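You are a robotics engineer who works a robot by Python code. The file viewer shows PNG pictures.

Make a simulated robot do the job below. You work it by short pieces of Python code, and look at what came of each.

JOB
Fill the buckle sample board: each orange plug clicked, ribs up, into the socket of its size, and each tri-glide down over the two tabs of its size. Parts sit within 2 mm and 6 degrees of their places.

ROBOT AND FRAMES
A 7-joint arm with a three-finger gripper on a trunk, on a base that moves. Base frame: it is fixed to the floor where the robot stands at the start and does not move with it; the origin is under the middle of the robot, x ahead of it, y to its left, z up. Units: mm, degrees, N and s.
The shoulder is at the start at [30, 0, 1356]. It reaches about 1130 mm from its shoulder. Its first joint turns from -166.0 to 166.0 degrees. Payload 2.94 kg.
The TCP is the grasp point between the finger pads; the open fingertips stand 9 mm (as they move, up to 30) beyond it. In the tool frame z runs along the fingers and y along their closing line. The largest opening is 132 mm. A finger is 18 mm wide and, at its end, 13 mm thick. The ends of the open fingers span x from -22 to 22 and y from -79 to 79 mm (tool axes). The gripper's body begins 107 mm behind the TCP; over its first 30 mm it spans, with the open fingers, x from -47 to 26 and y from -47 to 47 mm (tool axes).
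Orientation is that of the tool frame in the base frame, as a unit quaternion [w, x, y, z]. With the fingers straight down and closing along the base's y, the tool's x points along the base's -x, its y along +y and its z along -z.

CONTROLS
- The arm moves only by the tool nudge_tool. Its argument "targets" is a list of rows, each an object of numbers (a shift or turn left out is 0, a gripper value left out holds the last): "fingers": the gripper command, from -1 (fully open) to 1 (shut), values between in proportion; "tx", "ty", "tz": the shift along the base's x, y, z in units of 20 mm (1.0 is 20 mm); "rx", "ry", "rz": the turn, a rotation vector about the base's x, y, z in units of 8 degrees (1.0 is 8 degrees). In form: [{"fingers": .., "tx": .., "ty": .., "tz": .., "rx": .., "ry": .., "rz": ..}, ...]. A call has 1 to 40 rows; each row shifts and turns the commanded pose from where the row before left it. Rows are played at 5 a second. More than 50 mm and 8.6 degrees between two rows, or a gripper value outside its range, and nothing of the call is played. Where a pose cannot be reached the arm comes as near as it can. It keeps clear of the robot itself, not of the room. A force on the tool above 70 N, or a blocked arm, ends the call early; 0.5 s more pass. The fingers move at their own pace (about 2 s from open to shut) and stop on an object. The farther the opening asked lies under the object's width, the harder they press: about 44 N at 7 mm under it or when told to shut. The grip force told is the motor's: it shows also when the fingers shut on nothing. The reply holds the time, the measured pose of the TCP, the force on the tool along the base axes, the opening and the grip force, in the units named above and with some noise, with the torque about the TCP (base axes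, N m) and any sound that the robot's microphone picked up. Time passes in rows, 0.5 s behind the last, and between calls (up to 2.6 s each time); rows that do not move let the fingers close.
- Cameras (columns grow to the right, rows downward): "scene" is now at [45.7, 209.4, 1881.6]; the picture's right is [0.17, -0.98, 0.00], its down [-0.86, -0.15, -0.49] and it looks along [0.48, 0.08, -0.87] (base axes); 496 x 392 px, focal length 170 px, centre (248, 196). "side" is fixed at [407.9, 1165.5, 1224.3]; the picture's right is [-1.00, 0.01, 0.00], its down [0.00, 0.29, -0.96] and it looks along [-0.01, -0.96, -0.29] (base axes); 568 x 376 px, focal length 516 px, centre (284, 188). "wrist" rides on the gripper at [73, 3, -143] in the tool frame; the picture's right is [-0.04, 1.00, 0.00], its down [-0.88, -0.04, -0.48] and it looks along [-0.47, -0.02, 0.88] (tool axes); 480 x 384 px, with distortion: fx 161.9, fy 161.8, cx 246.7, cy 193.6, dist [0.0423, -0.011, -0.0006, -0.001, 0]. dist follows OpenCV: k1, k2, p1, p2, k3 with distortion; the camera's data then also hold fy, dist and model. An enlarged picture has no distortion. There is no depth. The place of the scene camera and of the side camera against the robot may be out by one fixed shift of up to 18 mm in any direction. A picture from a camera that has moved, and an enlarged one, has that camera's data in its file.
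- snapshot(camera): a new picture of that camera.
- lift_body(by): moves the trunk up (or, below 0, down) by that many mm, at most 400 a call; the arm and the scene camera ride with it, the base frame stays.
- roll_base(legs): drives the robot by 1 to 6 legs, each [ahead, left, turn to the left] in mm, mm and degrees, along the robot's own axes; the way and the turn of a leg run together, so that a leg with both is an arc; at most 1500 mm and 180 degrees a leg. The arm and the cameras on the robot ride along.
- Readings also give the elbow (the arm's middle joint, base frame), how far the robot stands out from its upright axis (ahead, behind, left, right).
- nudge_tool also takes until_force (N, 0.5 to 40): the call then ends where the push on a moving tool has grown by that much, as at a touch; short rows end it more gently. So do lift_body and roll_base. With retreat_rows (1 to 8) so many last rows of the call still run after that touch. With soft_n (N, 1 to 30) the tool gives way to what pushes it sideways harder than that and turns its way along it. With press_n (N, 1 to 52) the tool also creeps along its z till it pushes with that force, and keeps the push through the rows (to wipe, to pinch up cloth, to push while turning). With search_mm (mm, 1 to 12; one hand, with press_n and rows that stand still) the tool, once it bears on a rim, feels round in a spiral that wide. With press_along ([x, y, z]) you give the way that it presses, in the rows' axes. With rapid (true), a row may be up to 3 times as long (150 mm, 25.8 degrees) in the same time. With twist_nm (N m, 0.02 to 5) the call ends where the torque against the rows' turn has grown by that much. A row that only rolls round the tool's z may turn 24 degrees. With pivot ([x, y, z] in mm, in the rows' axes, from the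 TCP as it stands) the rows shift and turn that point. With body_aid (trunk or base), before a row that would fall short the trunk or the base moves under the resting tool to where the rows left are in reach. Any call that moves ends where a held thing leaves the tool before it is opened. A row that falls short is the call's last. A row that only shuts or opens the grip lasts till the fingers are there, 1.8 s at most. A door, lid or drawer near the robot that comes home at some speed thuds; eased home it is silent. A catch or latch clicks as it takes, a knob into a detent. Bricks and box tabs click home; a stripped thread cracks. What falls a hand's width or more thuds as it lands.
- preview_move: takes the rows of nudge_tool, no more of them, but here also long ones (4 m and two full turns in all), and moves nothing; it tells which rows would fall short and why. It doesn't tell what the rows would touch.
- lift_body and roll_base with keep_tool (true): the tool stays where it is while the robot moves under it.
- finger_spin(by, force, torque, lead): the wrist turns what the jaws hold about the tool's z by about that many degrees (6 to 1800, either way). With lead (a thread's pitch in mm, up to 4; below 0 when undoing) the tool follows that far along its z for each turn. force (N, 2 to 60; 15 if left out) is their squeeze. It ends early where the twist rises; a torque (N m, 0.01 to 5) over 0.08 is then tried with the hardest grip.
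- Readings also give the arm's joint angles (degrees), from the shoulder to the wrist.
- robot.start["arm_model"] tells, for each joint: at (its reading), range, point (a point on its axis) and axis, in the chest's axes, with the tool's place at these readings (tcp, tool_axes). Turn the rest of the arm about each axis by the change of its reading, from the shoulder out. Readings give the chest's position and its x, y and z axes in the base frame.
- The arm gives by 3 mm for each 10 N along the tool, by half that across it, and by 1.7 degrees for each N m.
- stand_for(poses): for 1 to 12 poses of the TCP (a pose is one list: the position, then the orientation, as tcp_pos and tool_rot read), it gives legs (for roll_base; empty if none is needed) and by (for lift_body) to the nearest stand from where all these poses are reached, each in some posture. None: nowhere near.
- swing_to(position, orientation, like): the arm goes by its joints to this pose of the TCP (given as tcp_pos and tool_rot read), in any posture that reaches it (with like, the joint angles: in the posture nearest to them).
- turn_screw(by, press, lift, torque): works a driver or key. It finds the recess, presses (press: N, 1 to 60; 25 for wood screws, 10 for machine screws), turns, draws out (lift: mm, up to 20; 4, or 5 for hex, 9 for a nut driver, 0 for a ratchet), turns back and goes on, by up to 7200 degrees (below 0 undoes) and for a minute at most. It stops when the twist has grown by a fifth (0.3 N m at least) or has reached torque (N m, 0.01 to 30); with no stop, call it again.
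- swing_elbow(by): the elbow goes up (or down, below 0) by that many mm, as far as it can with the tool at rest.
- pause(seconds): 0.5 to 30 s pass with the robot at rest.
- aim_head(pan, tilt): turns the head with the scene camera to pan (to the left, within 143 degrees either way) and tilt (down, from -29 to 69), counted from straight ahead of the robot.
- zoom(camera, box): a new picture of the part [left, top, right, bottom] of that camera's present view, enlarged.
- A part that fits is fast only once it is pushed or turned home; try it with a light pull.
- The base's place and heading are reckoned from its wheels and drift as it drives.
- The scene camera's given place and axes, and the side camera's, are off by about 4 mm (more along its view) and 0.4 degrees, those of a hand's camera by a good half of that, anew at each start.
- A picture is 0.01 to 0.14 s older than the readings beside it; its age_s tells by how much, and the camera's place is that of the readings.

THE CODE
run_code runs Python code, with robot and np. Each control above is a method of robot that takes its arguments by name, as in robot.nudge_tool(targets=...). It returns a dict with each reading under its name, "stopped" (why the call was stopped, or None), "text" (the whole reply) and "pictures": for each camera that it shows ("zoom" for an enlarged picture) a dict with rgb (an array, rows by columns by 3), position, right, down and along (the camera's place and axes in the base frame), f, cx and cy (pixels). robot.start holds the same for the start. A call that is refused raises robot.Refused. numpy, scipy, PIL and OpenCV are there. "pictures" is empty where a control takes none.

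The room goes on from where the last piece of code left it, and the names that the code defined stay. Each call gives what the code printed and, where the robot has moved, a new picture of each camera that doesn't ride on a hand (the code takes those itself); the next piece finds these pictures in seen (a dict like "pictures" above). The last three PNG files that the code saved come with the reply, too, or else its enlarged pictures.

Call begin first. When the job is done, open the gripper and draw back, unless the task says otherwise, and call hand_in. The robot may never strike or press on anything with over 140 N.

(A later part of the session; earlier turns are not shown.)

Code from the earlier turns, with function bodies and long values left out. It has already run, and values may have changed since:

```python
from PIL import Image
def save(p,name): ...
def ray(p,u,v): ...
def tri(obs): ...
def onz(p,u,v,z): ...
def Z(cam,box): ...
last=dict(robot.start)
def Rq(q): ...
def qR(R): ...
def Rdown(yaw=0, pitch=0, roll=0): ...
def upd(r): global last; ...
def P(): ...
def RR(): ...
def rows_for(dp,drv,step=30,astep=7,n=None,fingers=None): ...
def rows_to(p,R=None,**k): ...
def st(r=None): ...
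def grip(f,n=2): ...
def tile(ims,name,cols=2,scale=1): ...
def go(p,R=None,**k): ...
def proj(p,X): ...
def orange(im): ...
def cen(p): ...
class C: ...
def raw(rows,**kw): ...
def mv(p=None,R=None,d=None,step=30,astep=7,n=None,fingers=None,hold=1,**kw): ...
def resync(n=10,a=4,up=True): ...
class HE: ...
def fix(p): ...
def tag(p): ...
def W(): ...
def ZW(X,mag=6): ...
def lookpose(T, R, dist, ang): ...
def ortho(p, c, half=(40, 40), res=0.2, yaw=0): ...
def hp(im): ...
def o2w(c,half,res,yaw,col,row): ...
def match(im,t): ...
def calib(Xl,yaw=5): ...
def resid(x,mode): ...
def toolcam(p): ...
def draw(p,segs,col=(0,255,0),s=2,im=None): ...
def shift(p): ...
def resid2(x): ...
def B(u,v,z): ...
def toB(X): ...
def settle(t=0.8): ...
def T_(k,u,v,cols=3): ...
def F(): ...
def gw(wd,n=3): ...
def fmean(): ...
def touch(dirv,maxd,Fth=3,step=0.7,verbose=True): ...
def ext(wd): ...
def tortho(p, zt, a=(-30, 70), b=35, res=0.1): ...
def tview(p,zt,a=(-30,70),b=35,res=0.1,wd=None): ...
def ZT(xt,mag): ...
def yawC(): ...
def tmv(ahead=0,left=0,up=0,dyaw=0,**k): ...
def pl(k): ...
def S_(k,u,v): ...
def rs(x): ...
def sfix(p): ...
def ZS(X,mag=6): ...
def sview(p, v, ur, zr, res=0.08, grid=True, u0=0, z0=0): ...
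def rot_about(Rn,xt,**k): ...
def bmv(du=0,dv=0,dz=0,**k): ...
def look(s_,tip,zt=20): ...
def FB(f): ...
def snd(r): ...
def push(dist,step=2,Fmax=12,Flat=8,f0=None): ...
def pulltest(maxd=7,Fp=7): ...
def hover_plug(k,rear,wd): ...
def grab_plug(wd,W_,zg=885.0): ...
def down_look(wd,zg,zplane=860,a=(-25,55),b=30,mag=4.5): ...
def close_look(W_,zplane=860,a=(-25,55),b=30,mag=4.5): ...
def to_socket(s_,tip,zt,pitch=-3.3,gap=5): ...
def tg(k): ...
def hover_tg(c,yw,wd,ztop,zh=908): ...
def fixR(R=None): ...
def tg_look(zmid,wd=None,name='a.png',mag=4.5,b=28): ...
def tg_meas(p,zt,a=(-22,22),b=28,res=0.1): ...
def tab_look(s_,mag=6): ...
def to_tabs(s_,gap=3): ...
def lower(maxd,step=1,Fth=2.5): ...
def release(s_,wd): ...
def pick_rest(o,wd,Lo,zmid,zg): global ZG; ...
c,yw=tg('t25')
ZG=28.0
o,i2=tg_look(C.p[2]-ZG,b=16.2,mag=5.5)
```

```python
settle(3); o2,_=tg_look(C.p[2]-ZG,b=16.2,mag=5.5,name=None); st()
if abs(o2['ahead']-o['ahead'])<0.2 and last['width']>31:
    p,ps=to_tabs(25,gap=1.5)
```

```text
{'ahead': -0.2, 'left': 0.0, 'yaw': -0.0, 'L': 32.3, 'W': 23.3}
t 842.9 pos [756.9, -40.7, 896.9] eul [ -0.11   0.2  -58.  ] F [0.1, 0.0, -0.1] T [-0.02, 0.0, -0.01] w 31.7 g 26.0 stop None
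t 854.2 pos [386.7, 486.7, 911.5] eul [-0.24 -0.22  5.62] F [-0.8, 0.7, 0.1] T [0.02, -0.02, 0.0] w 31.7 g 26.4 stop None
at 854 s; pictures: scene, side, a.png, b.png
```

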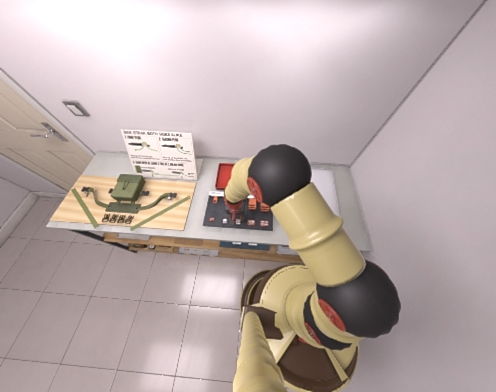

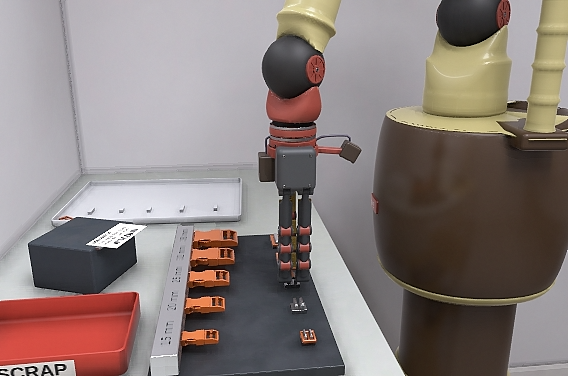

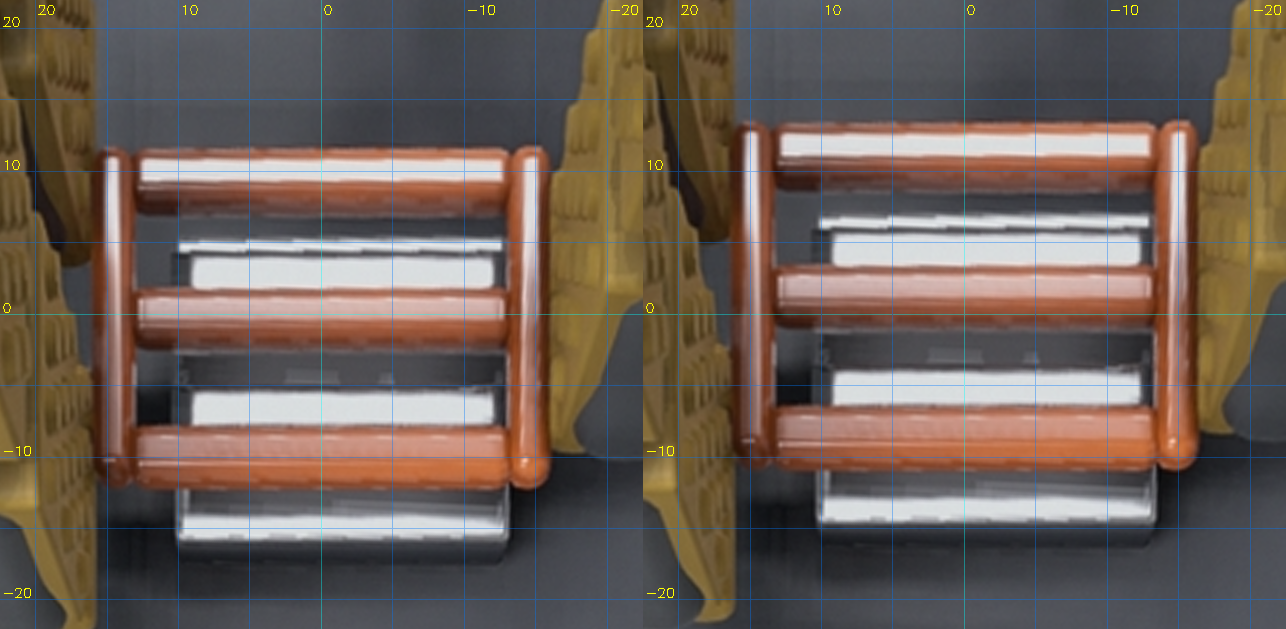

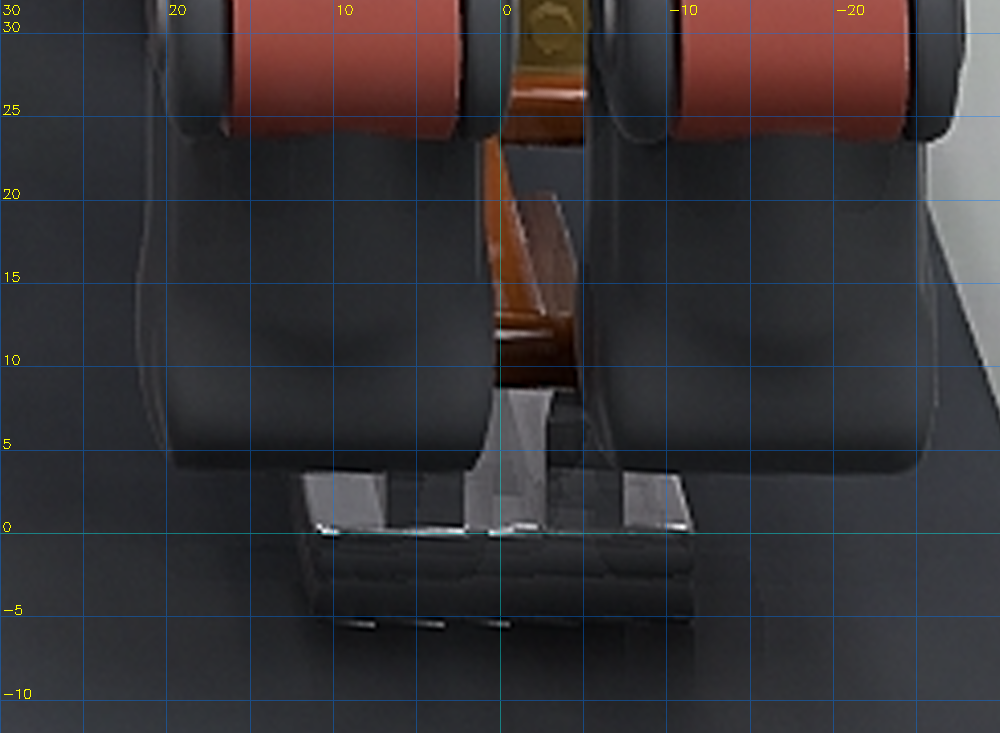

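```python
bmv(du=0.4,dv=-1.4); p,ps=tab_look(25)
```

```text
t 855.8 pos [387.1, 485.1, 912.5] eul [-0.24 -0.22  5.62] F [0.1, -0.6, 0.7] T [-0.01, -0.01, 0.02] w 31.7 g 26.0 stop None
at 856 s; pictures: scene, side, a.png, b.png
```

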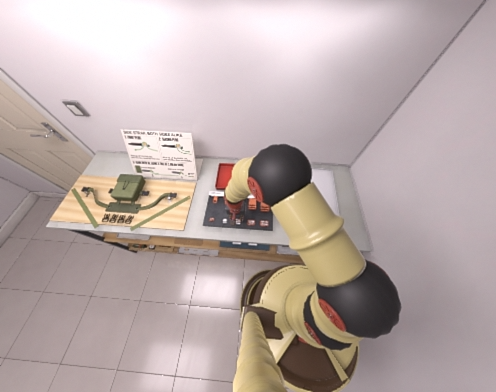

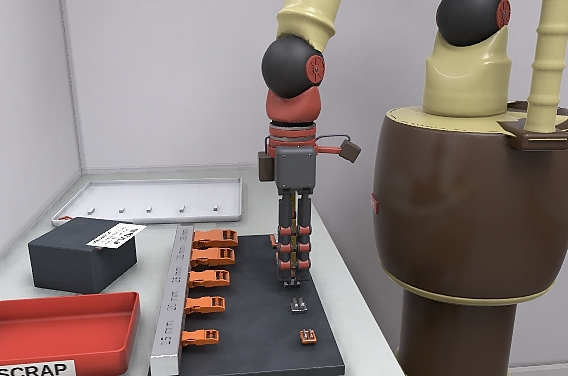

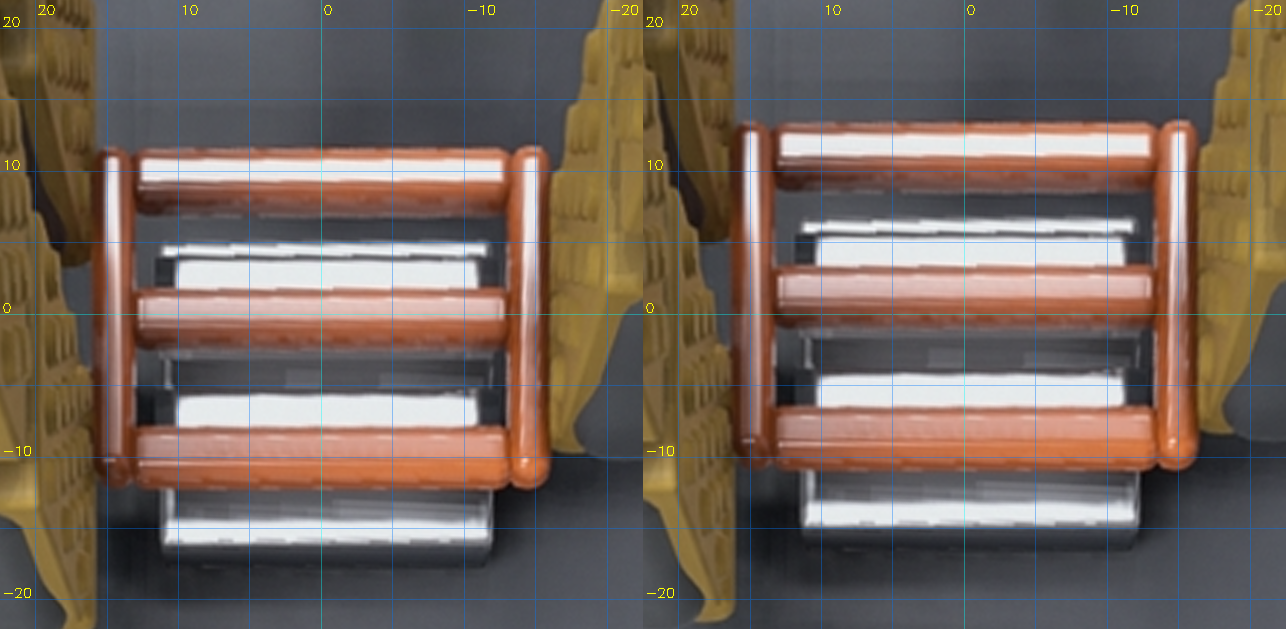

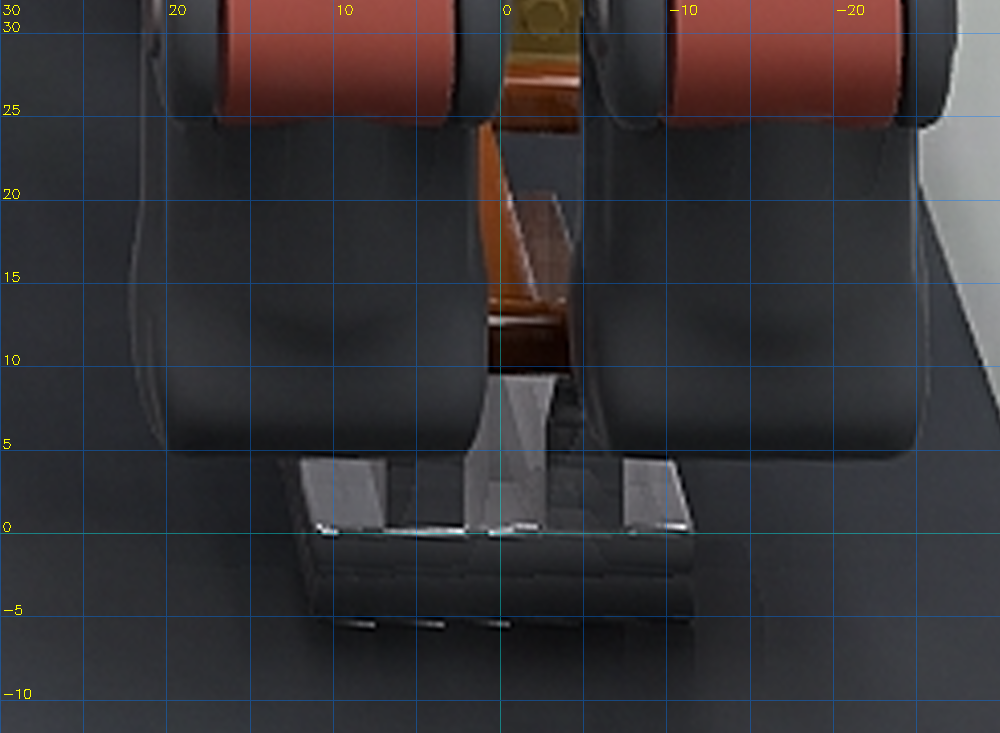

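```python
bmv(dv=-0.3)
lower(15,Fth=2.2)
p,ps=tab_look(25)
```

```text
1.0 cmd [-163.5    70.68  912.5 ] read [-162.98   72.29  913.2 ] F [ 0.44 -0.65  0.7 ] bottom 882.7 []
2.0 cmd [-163.5    70.68  911.5 ] read [-164.94   72.79  910.7 ] F [-0.63 -0.24  0.3 ] bottom 881.7 []
3.0 cmd [-163.5    70.68  910.5 ] read [-163.25   72.62  910.9 ] F [ 0.36 -0.44  0.1 ] bottom 880.7 []
4.0 cmd [-163.5    70.68  909.5 ] read [-164.47   73.45  909.5 ] F [-0.97 -0.6   1.5 ] bottom 879.7 []
5.0 cmd [-163.5    70.68  908.5 ] read [-163.95   71.68  908.8 ] F [-0.37 -0.67  0.3 ] bottom 878.7 []
6.0 cmd [-163.5    70.68  907.5 ] read [-163.42   71.93  907.9 ] F [ 0.64 -0.67 -0.7 ] bottom 877.7 []
7.0 cmd [-163.5    70.68  906.5 ] read [-163.54   73.65  906.  ] F [-0.45  0.55  1.5 ] bottom 876.7 []
8.0 cmd [-163.5    70.68  905.5 ] read [-163.42   70.93  905.4 ] F [-1.55  0.56  0.5 ] bottom 875.7 []
9.0 cmd [-163.5    70.68  904.5 ] read [-162.33   71.82  904.  ] F [-3.18 -0.58  1.3 ] bottom 874.7 []
10.0 cmd [-163.5    70.68  903.5 ] read [-164.07   71.49  903.5 ] F [-1.27  0.33 -0.4 ] bottom 873.7 []
11.0 cmd [-163.5    70.68  902.5 ] read [-164.42   71.93  902.1 ] F [-1.03  0.71  0.5 ] bottom 872.7 []
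12.0 cmd [-163.5    70.68  901.5 ] read [-163.48   72.34  901.8 ] F [-1.5   0.05  0.6 ] bottom 871.7 []
13.0 cmd [-163.5    70.68  900.5 ] read [-163.39   72.23  901.7 ] F [-2.6  -0.84  6.4 ] bottom 870.7 []
t 869.7 pos [388.3, 485.1, 901.7] eul [-0.13 -0.34  5.73] F [-2.5, -0.2, 4.7] T [0.09, 0.08, 0.0] w 31.7 g 26.1 stop None
at 870 s; pictures: scene, side, a.png, b.png
```

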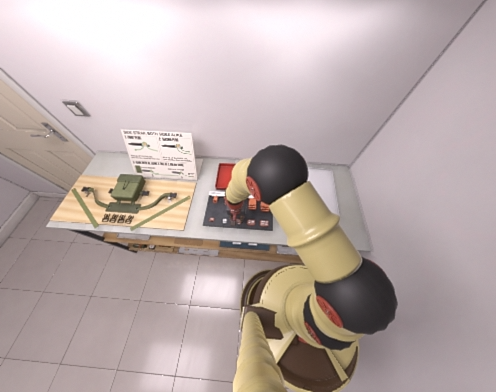

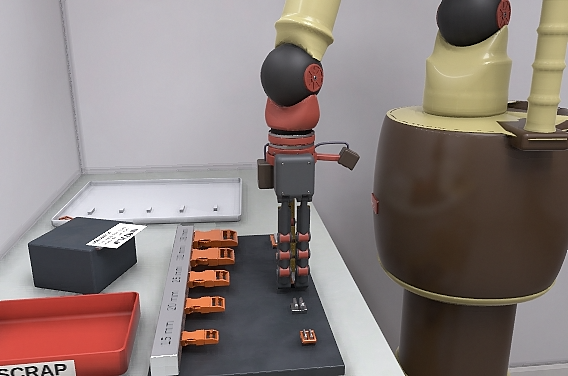

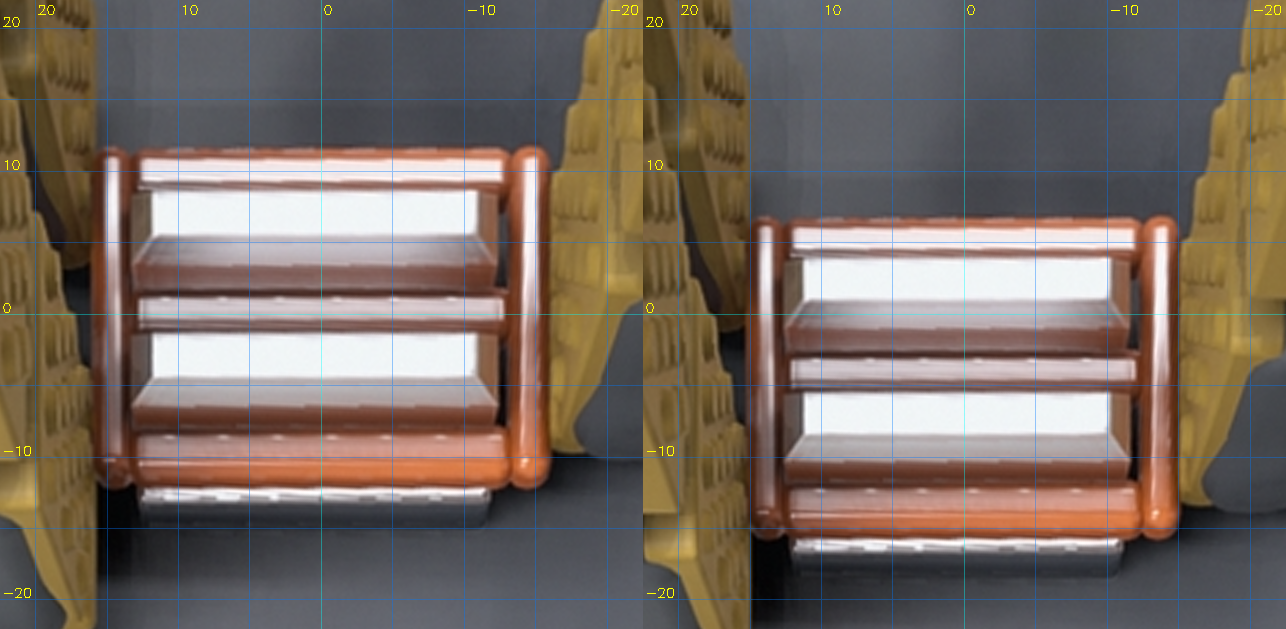

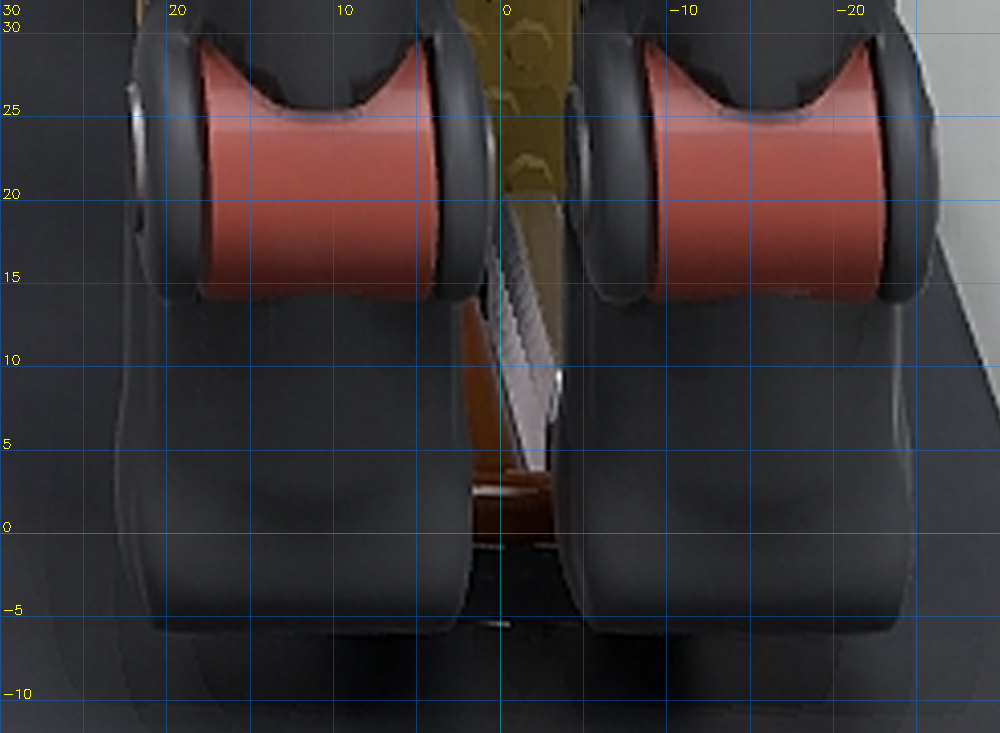

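```python
release(25,40)
resync(10)
c,yw=tg('t20'); mv([C.p[0],C.p[1],985]); gw(90,1); mv([560,300,985],Rdown(-45)); mv(c+[-5,0,985],Rdown(-87)); mv(c+[-5,0,925],step=15); fixR(); settle()
p=ZW(c+[0,0,856],3.2); st()
a=tview(p,C.p[2]-856,(-45,45),45,0.12); b=tview(p,C.p[2]-866,(-45,45),45,0.12); tile([a,b],'a.png',2)
o=tg_meas(p,C.p[2]-856,(-25,25),28)
tile([ZS(c+[0,0,860])],'b.png',1,2)
```

```text
before release [0.25 0.48 2.7 ]
[ 0.67 -0.37  0.4 ]
resync [ 0.01  0.88 -0.56] [0.8  0.77 0.72] [-0.08 -0.24  0.22] [0.05 0.03 0.  ]
t 894.1 pos [829.7, 171.4, 925.5] eul [  0.4   -0.09 -87.41] F [-0.5, 0.2, 0.1] T [0.0, -0.03, 0.01] w 90.4 g 0.1 stop None
{'ahead': -0.46, 'left': 8.49, 'yaw': -38.32, 'L': 26.97, 'W': 19.94}
at 894 s; pictures: scene, side, c.png, a.png, b.png
```

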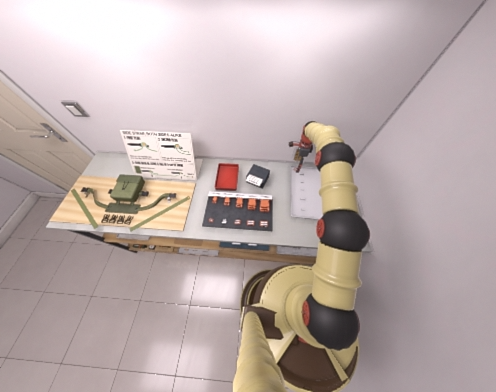

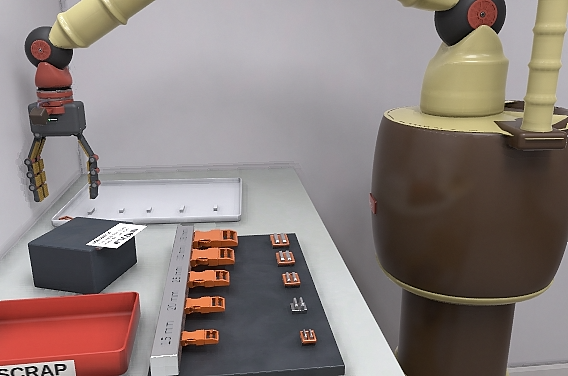

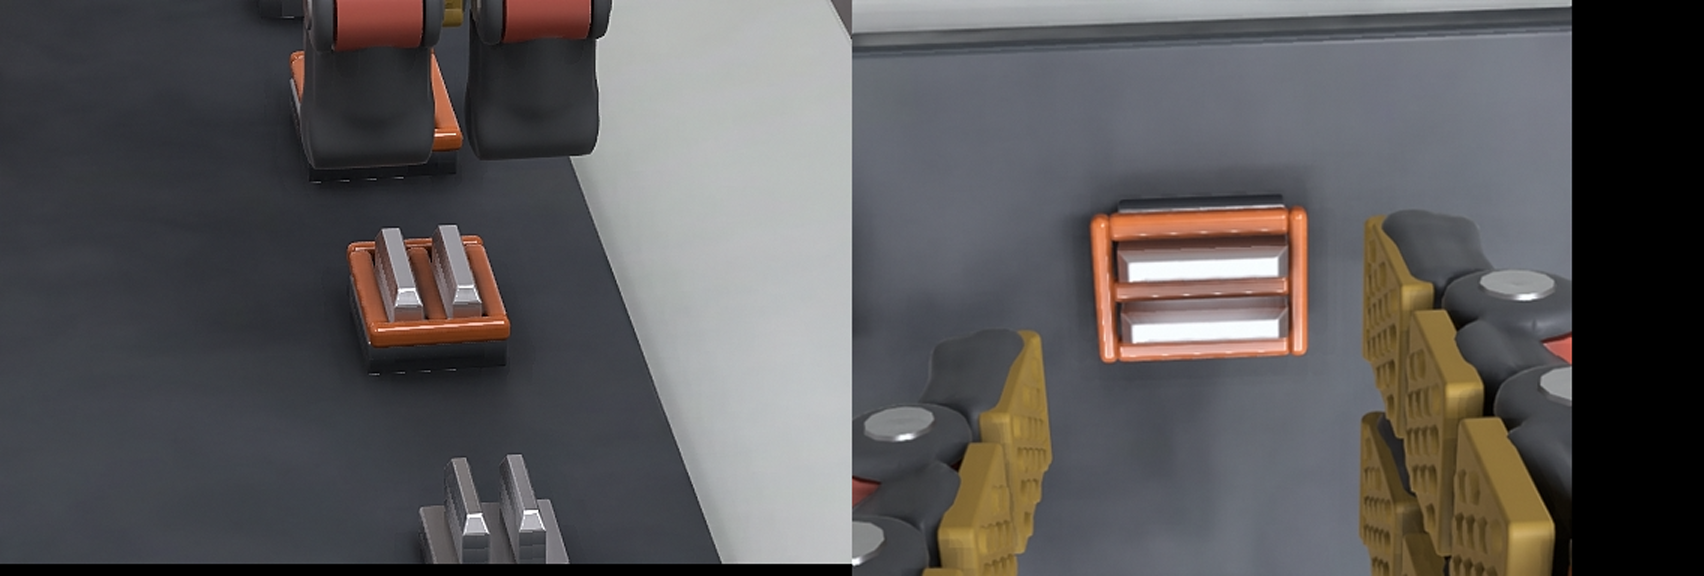

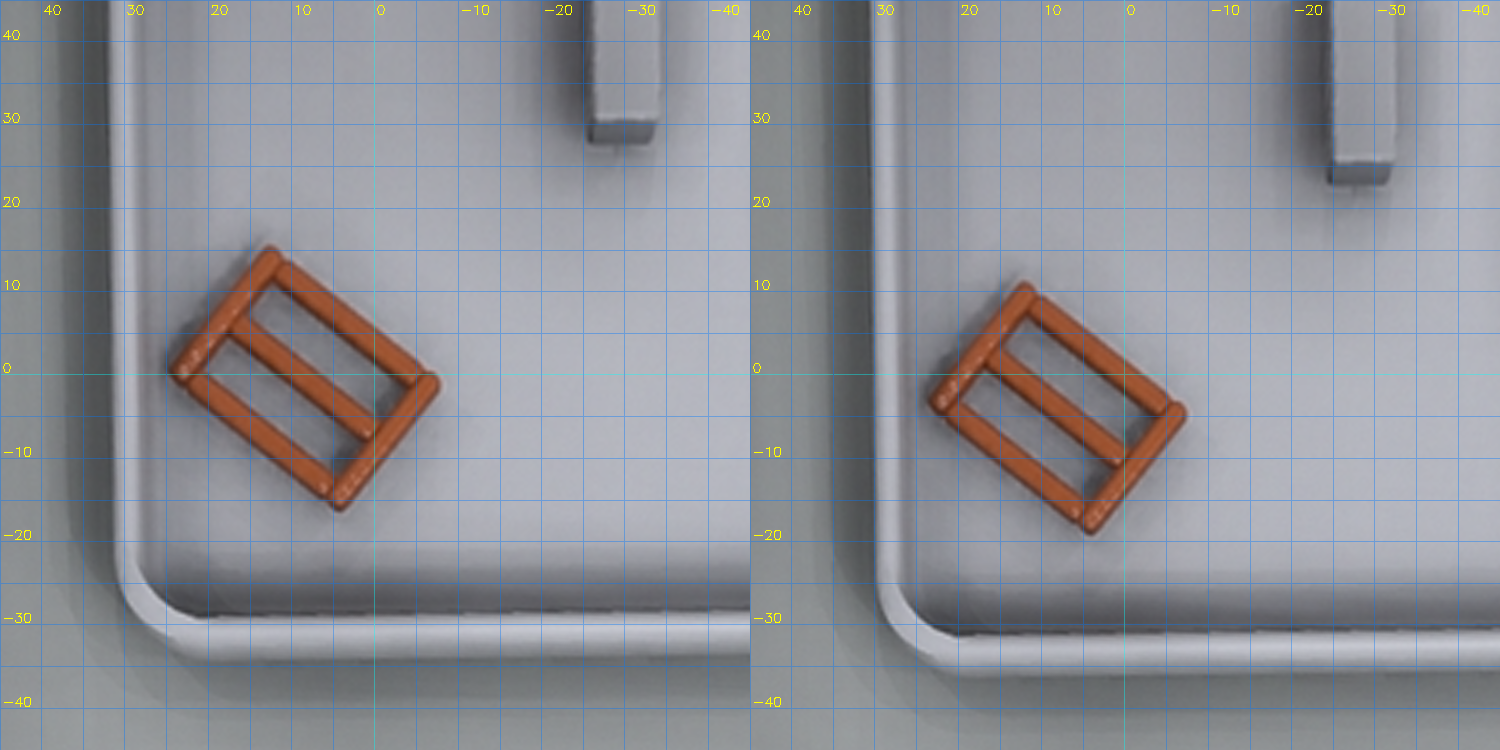

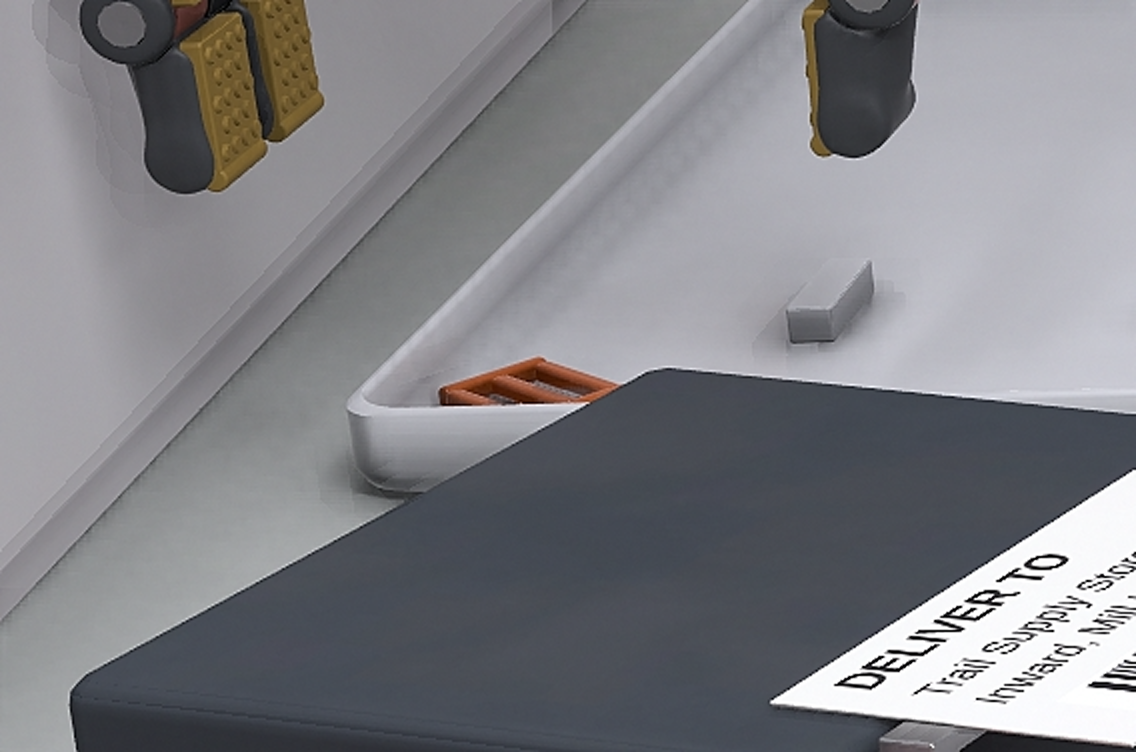

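```python
gw(2,5); tmv(ahead=0,left=7.5); mv([C.p[0],C.p[1],891],step=8); fixR(); settle()
p=ZT([0,0,33],4); Image.fromarray(tview(p,C.p[2]-857,(-40,35),35,0.1,2)).save('a.png'); st()
L=touch((0,0,-1),9,3.0,step=0.7); st()
tile([ZS(C.p+[0,0,-25])],'b.png',1,2)
```

```text
t 900.6 pos [835.7, 171.7, 889.7] eul [  0.25   0.24 -86.84] F [0.8, 0.3, 0.3] T [-0.01, -0.02, -0.01] w 0.0 g 36.4 stop None
  cmd [837.01 172.23 884.  ] read [836.9 170.8 884.5] F [-0.7 -0.3 -0.8]
  cmd [837.01 172.23 883.3 ] read [836.7 170.4 884. ] F [0.2 0.5 0.2]
  cmd [837.01 172.23 882.6 ] read [837.3 171.  883.9] F [1.1 1.3 0.1]
  cmd [837.01 172.23 882.  ] read [837.  171.3 883.9] F [0.2 0.5 1.3]
t 912.9 pos [837.0, 171.3, 883.9] eul [  0.25   0.24 -86.84] F [0.2, 0.2, 2.1] T [-0.03, 0.02, 0.05] w 0.0 g 38.2 stop None
at 913 s; pictures: scene, side, a.png, b.png
```

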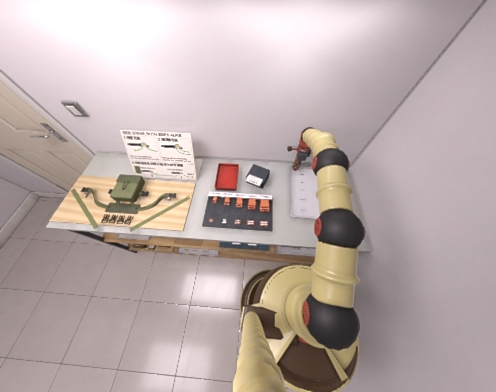

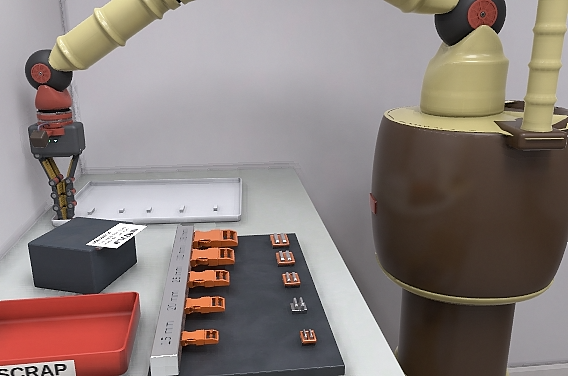

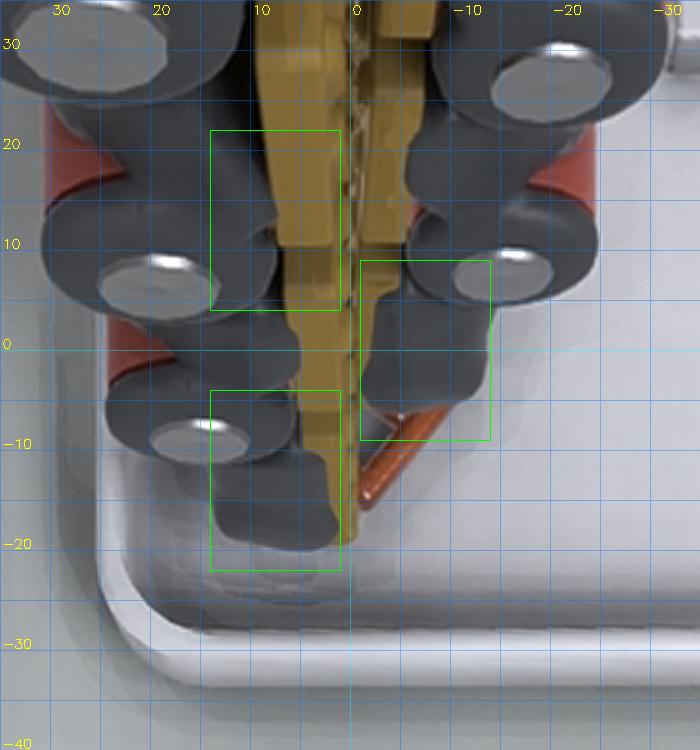

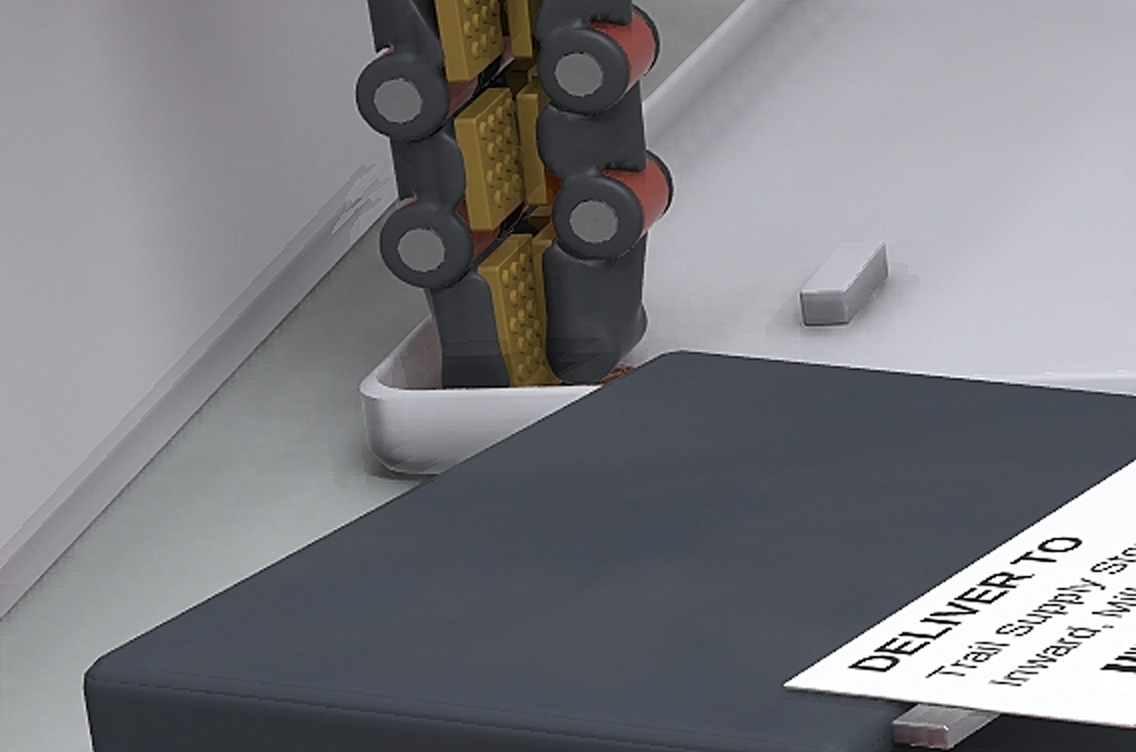

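```python
tmv(up=-0.8); print(fmean())
for i in range(5):
    tmv(left=-3,hold=2); f=F(); print(C.p,P(),f)
    if f[2]<2.5: tmv(up=-0.4)
    if f[2]>6: tmv(up=0.5)
p=ZT([0,0,30],4); Image.fromarray(tview(p,26,(-40,35),35,0.1,2)).save('a.png'); st()
```

```text
[-0.9 -0.6  4.7]
[834.02 172.07 881.2 ] [834.9 172.5 884.3] [1.2 1.4 4.1]
[831.02 171.91 881.2 ] [831.5 172.8 884. ] [ 1.1 -0.4  5.1]
[828.03 171.75 881.2 ] [826.7 171.  883.6] [0.5 0.5 5.6]
[825.03 171.6  881.2 ] [825.2 172.1 883.9] [ 1.2 -0.2  5. ]
[822.04 171.44 881.2 ] [822.3 170.8 884.8] [ 0.1 -1.1  5.5]
t 917.5 pos [822.3, 170.8, 884.8] eul [  0.41   0.23 -86.92] F [0.1, -1.1, 5.5] T [0.0, 0.0, 0.0] w 0.0 g 38.3 stop None
at 918 s; pictures: scene, side, a.png
```

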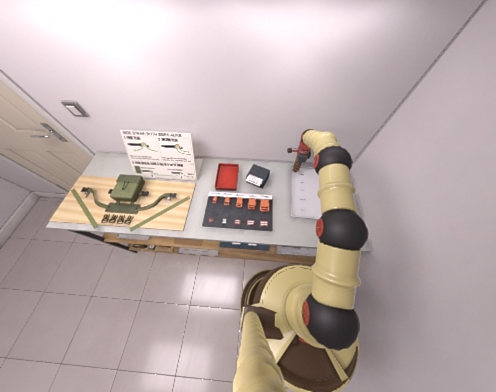

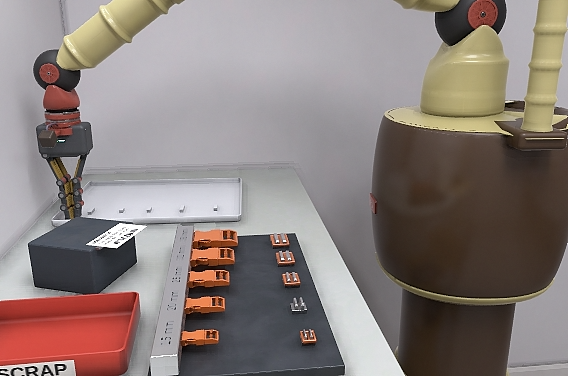

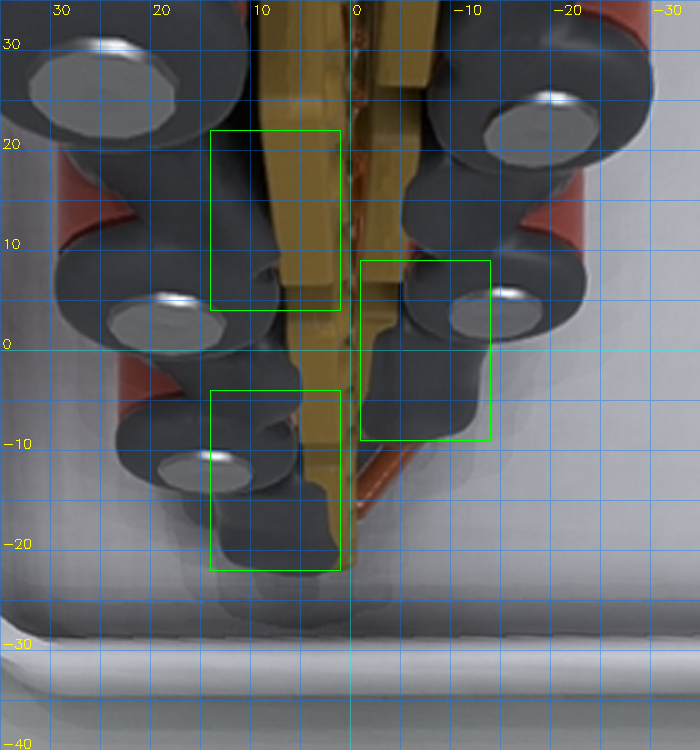

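```python
def keep():
    f=F()
    if f[2]<2.5: tmv(up=-0.4)
    if f[2]>6: tmv(up=0.5)
    return f
for i in range(10):
    tmv(left=-5,hold=2,step=2.5); f=keep()
    if np.hypot(f[0],f[1])>5: print('lateral',f); break
print(C.p,f)
tmv(ahead=1.5)
for i in range(8):
    tmv(dyaw=4.75,hold=2); f=keep(); print(f,last['torque'])
    if np.hypot(f[0],f[1])>5: break
mv(d=(0,0,6),step=2); mv(d=(0,0,16),step=8); gw(36,3); mv(R=Rdown(-87)); fixR()
o,_=tg_look(856,36,b=22,mag=4); st()
```

```text
[772.1  168.82 881.7 ] [1.5 1.  5.2]
[-0.5 -0.6  5.3] [0.01, 0.05, -0.04]
[-0.8  0.1  5. ] [-0.01, -0.01, -0.03]
[-0.1  0.1  5.1] [-0.01, -0.03, -0.02]
[-1.1  1.3  5.4] [0.02, 0.06, 0.0]
[-1.3 -0.9  8.1] [-0.01, -0.03, -0.02]
[-0.2 -1.2  5.8] [-0.04, 0.02, -0.03]
[ 0.4 -0.1  3.6] [-0.04, -0.02, -0.02]
[-0.2 -1.5  5.4] [-0.02, -0.04, 0.01]
{'ahead': -2.95, 'left': 3.53, 'yaw': -2.56, 'L': 26.58, 'W': 20.16}
t 942.6 pos [770.0, 165.7, 905.4] eul [  0.25   0.24 -86.84] F [0.8, 0.3, 0.2] T [0.01, -0.02, -0.04] w 35.9 g 0.0 stop None
at 943 s; pictures: scene, side, a.png
```

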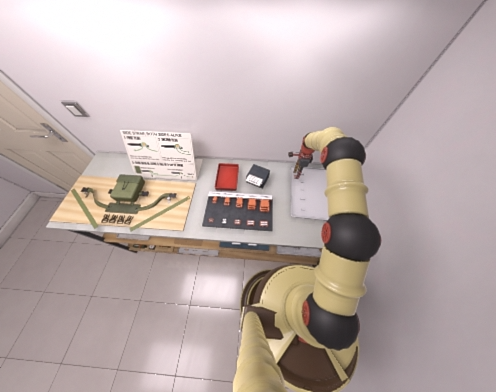

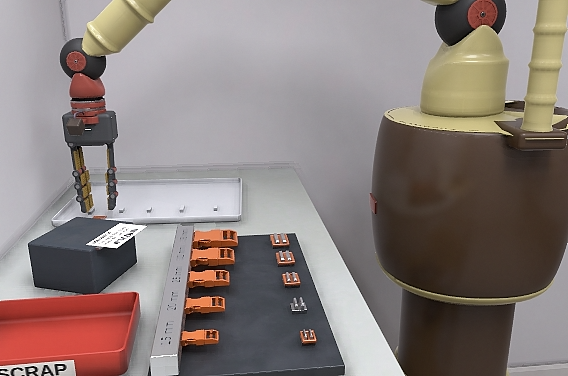

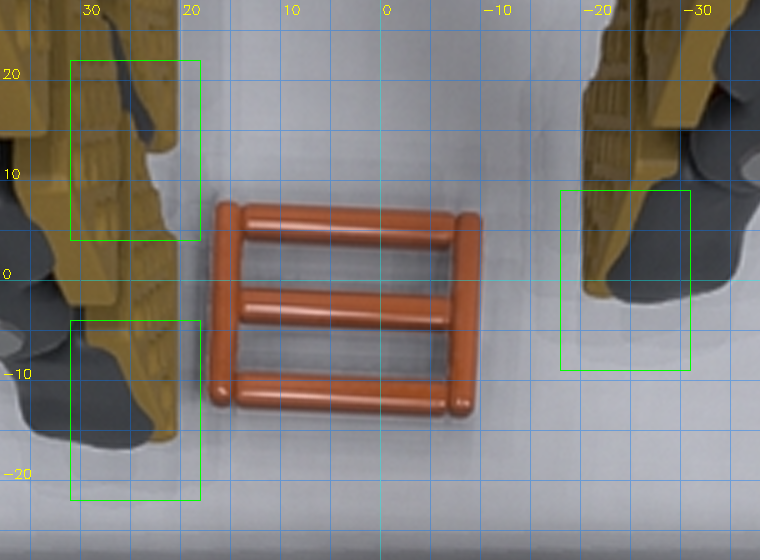

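```python
tmv(o['ahead'],o['left'],0,o['yaw']); gw(32,2); mv([C.p[0],C.p[1],888],step=4)
o,_=tg_look(856,32,b=15.5,mag=4.5,name=None); tmv(o['ahead']+0.4,o['left'])
L=touch((0,0,-1),8,1.8,step=0.6); st()
p=ZT([0,0,28],3.8); o=tg_meas(p,28,b=15.5); Image.fromarray(tview(p,28,(-38,35),38,0.1,32)).save('a.png'); tile([ZS(C.p+[0,0,-25])],'b.png',1,2.5)
```

```text
{'ahead': 0.6, 'left': 0.45, 'yaw': -0.0, 'L': 26.4, 'W': 20.3}
  cmd [776.01 169.46 883.8 ] read [774.4 168.8 885.7] F [ 0.5  0.8 -0.2]
  cmd [776.01 169.46 883.2 ] read [773.8 168.9 883.1] F [0.4 0.8 1. ]
  cmd [776.01 169.46 882.6 ] read [773.8 168.9 883.1] F [0.2 0.  0. ]
  cmd [776.01 169.46 882.  ] read [773.4 168.7 882.9] F [1.  0.6 2.6]
t 957.1 pos [773.4, 168.7, 882.9] eul [ -0.16   0.32 -89.27] F [0.9, 0.3, 2.0] T [-0.01, -0.05, 0.02] w 32.2 g 0.1 stop None
{'ahead': -0.86, 'left': -0.5, 'yaw': -0.24, 'L': 26.77, 'W': 20.33}
at 957 s; pictures: scene, side, a.png, b.png
```

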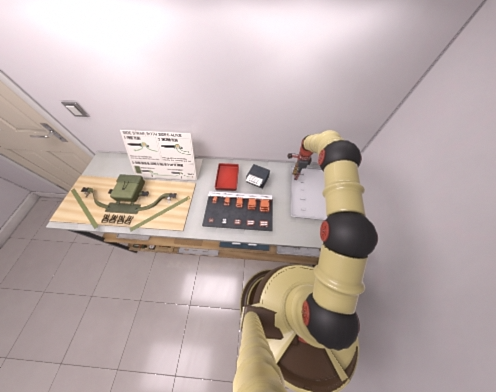

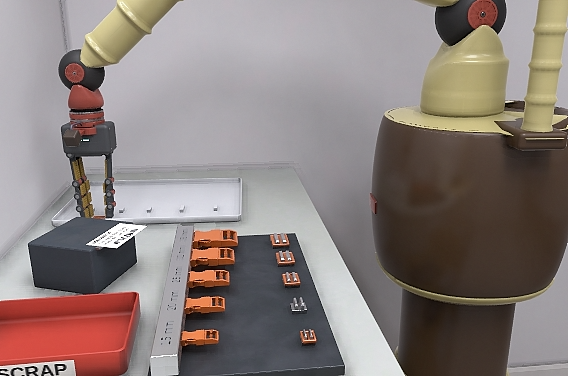

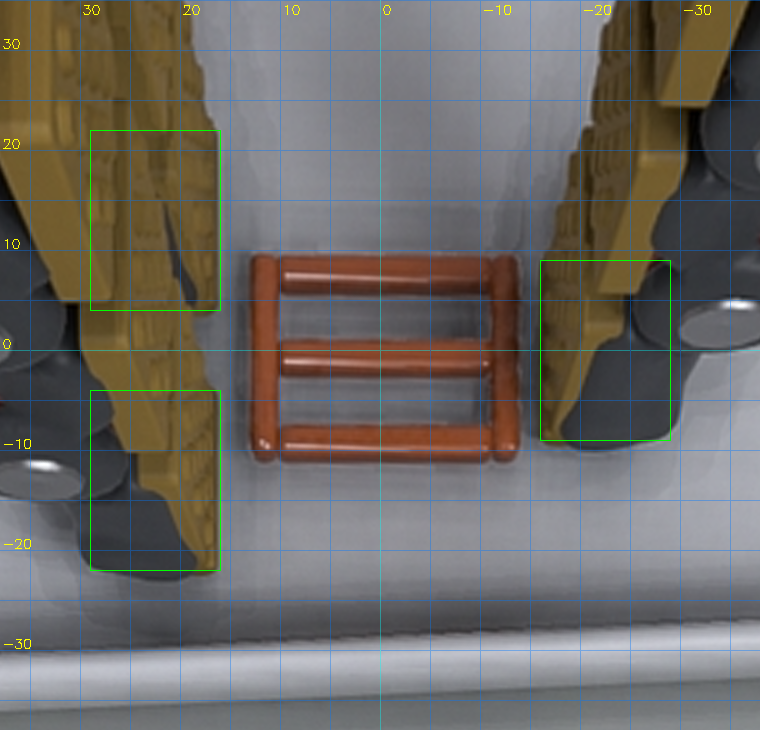

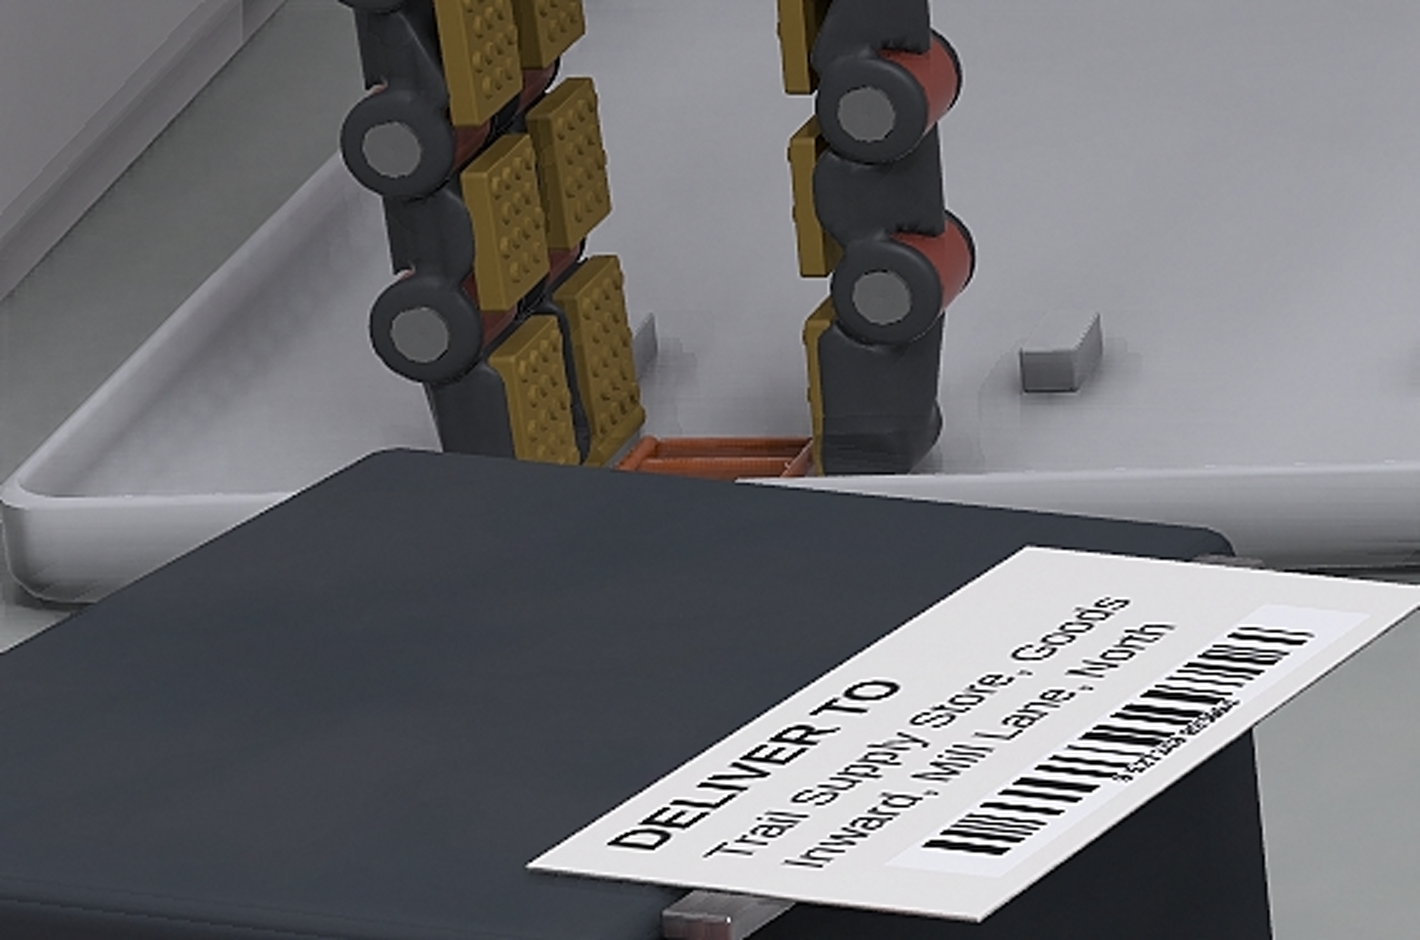

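```python
tmv(-0.4,-0.3,-0.3); print(fmean()); gw(21,5); st(); ZG=27.8
mv(d=(0,0,3),step=1.5); st(); mv(d=(0,0,15),step=3); st(); o,i2=tg_look(C.p[2]-ZG,b=13.7,mag=6)
tile([ZS(C.p+[0,0,-25])],'b.png',1,2.5)
```

```text
[ 1.  -1.2  1.6]
t 960.4 pos [775.0, 168.9, 884.0] eul [ -0.32   0.33 -89.35] F [-1.7, 0.3, 4.0] T [-0.07, -0.06, -0.05] w 26.5 g 26.4 stop None
t 961.2 pos [775.3, 168.4, 885.4] eul [ -0.32   0.49 -89.52] F [0.6, 0.5, 0.4] T [0.0, 0.02, -0.02] w 26.5 g 26.8 stop None
t 962.6 pos [775.1, 168.0, 901.8] eul [ -0.4    0.41 -89.35] F [0.7, -0.3, 0.0] T [0.02, -0.01, -0.01] w 26.5 g 26.4 stop None
{'ahead': 0.15, 'left': -0.0, 'yaw': -0.0, 'L': 27.3, 'W': 20.4}
at 963 s; pictures: scene, side, a.png, b.png
```

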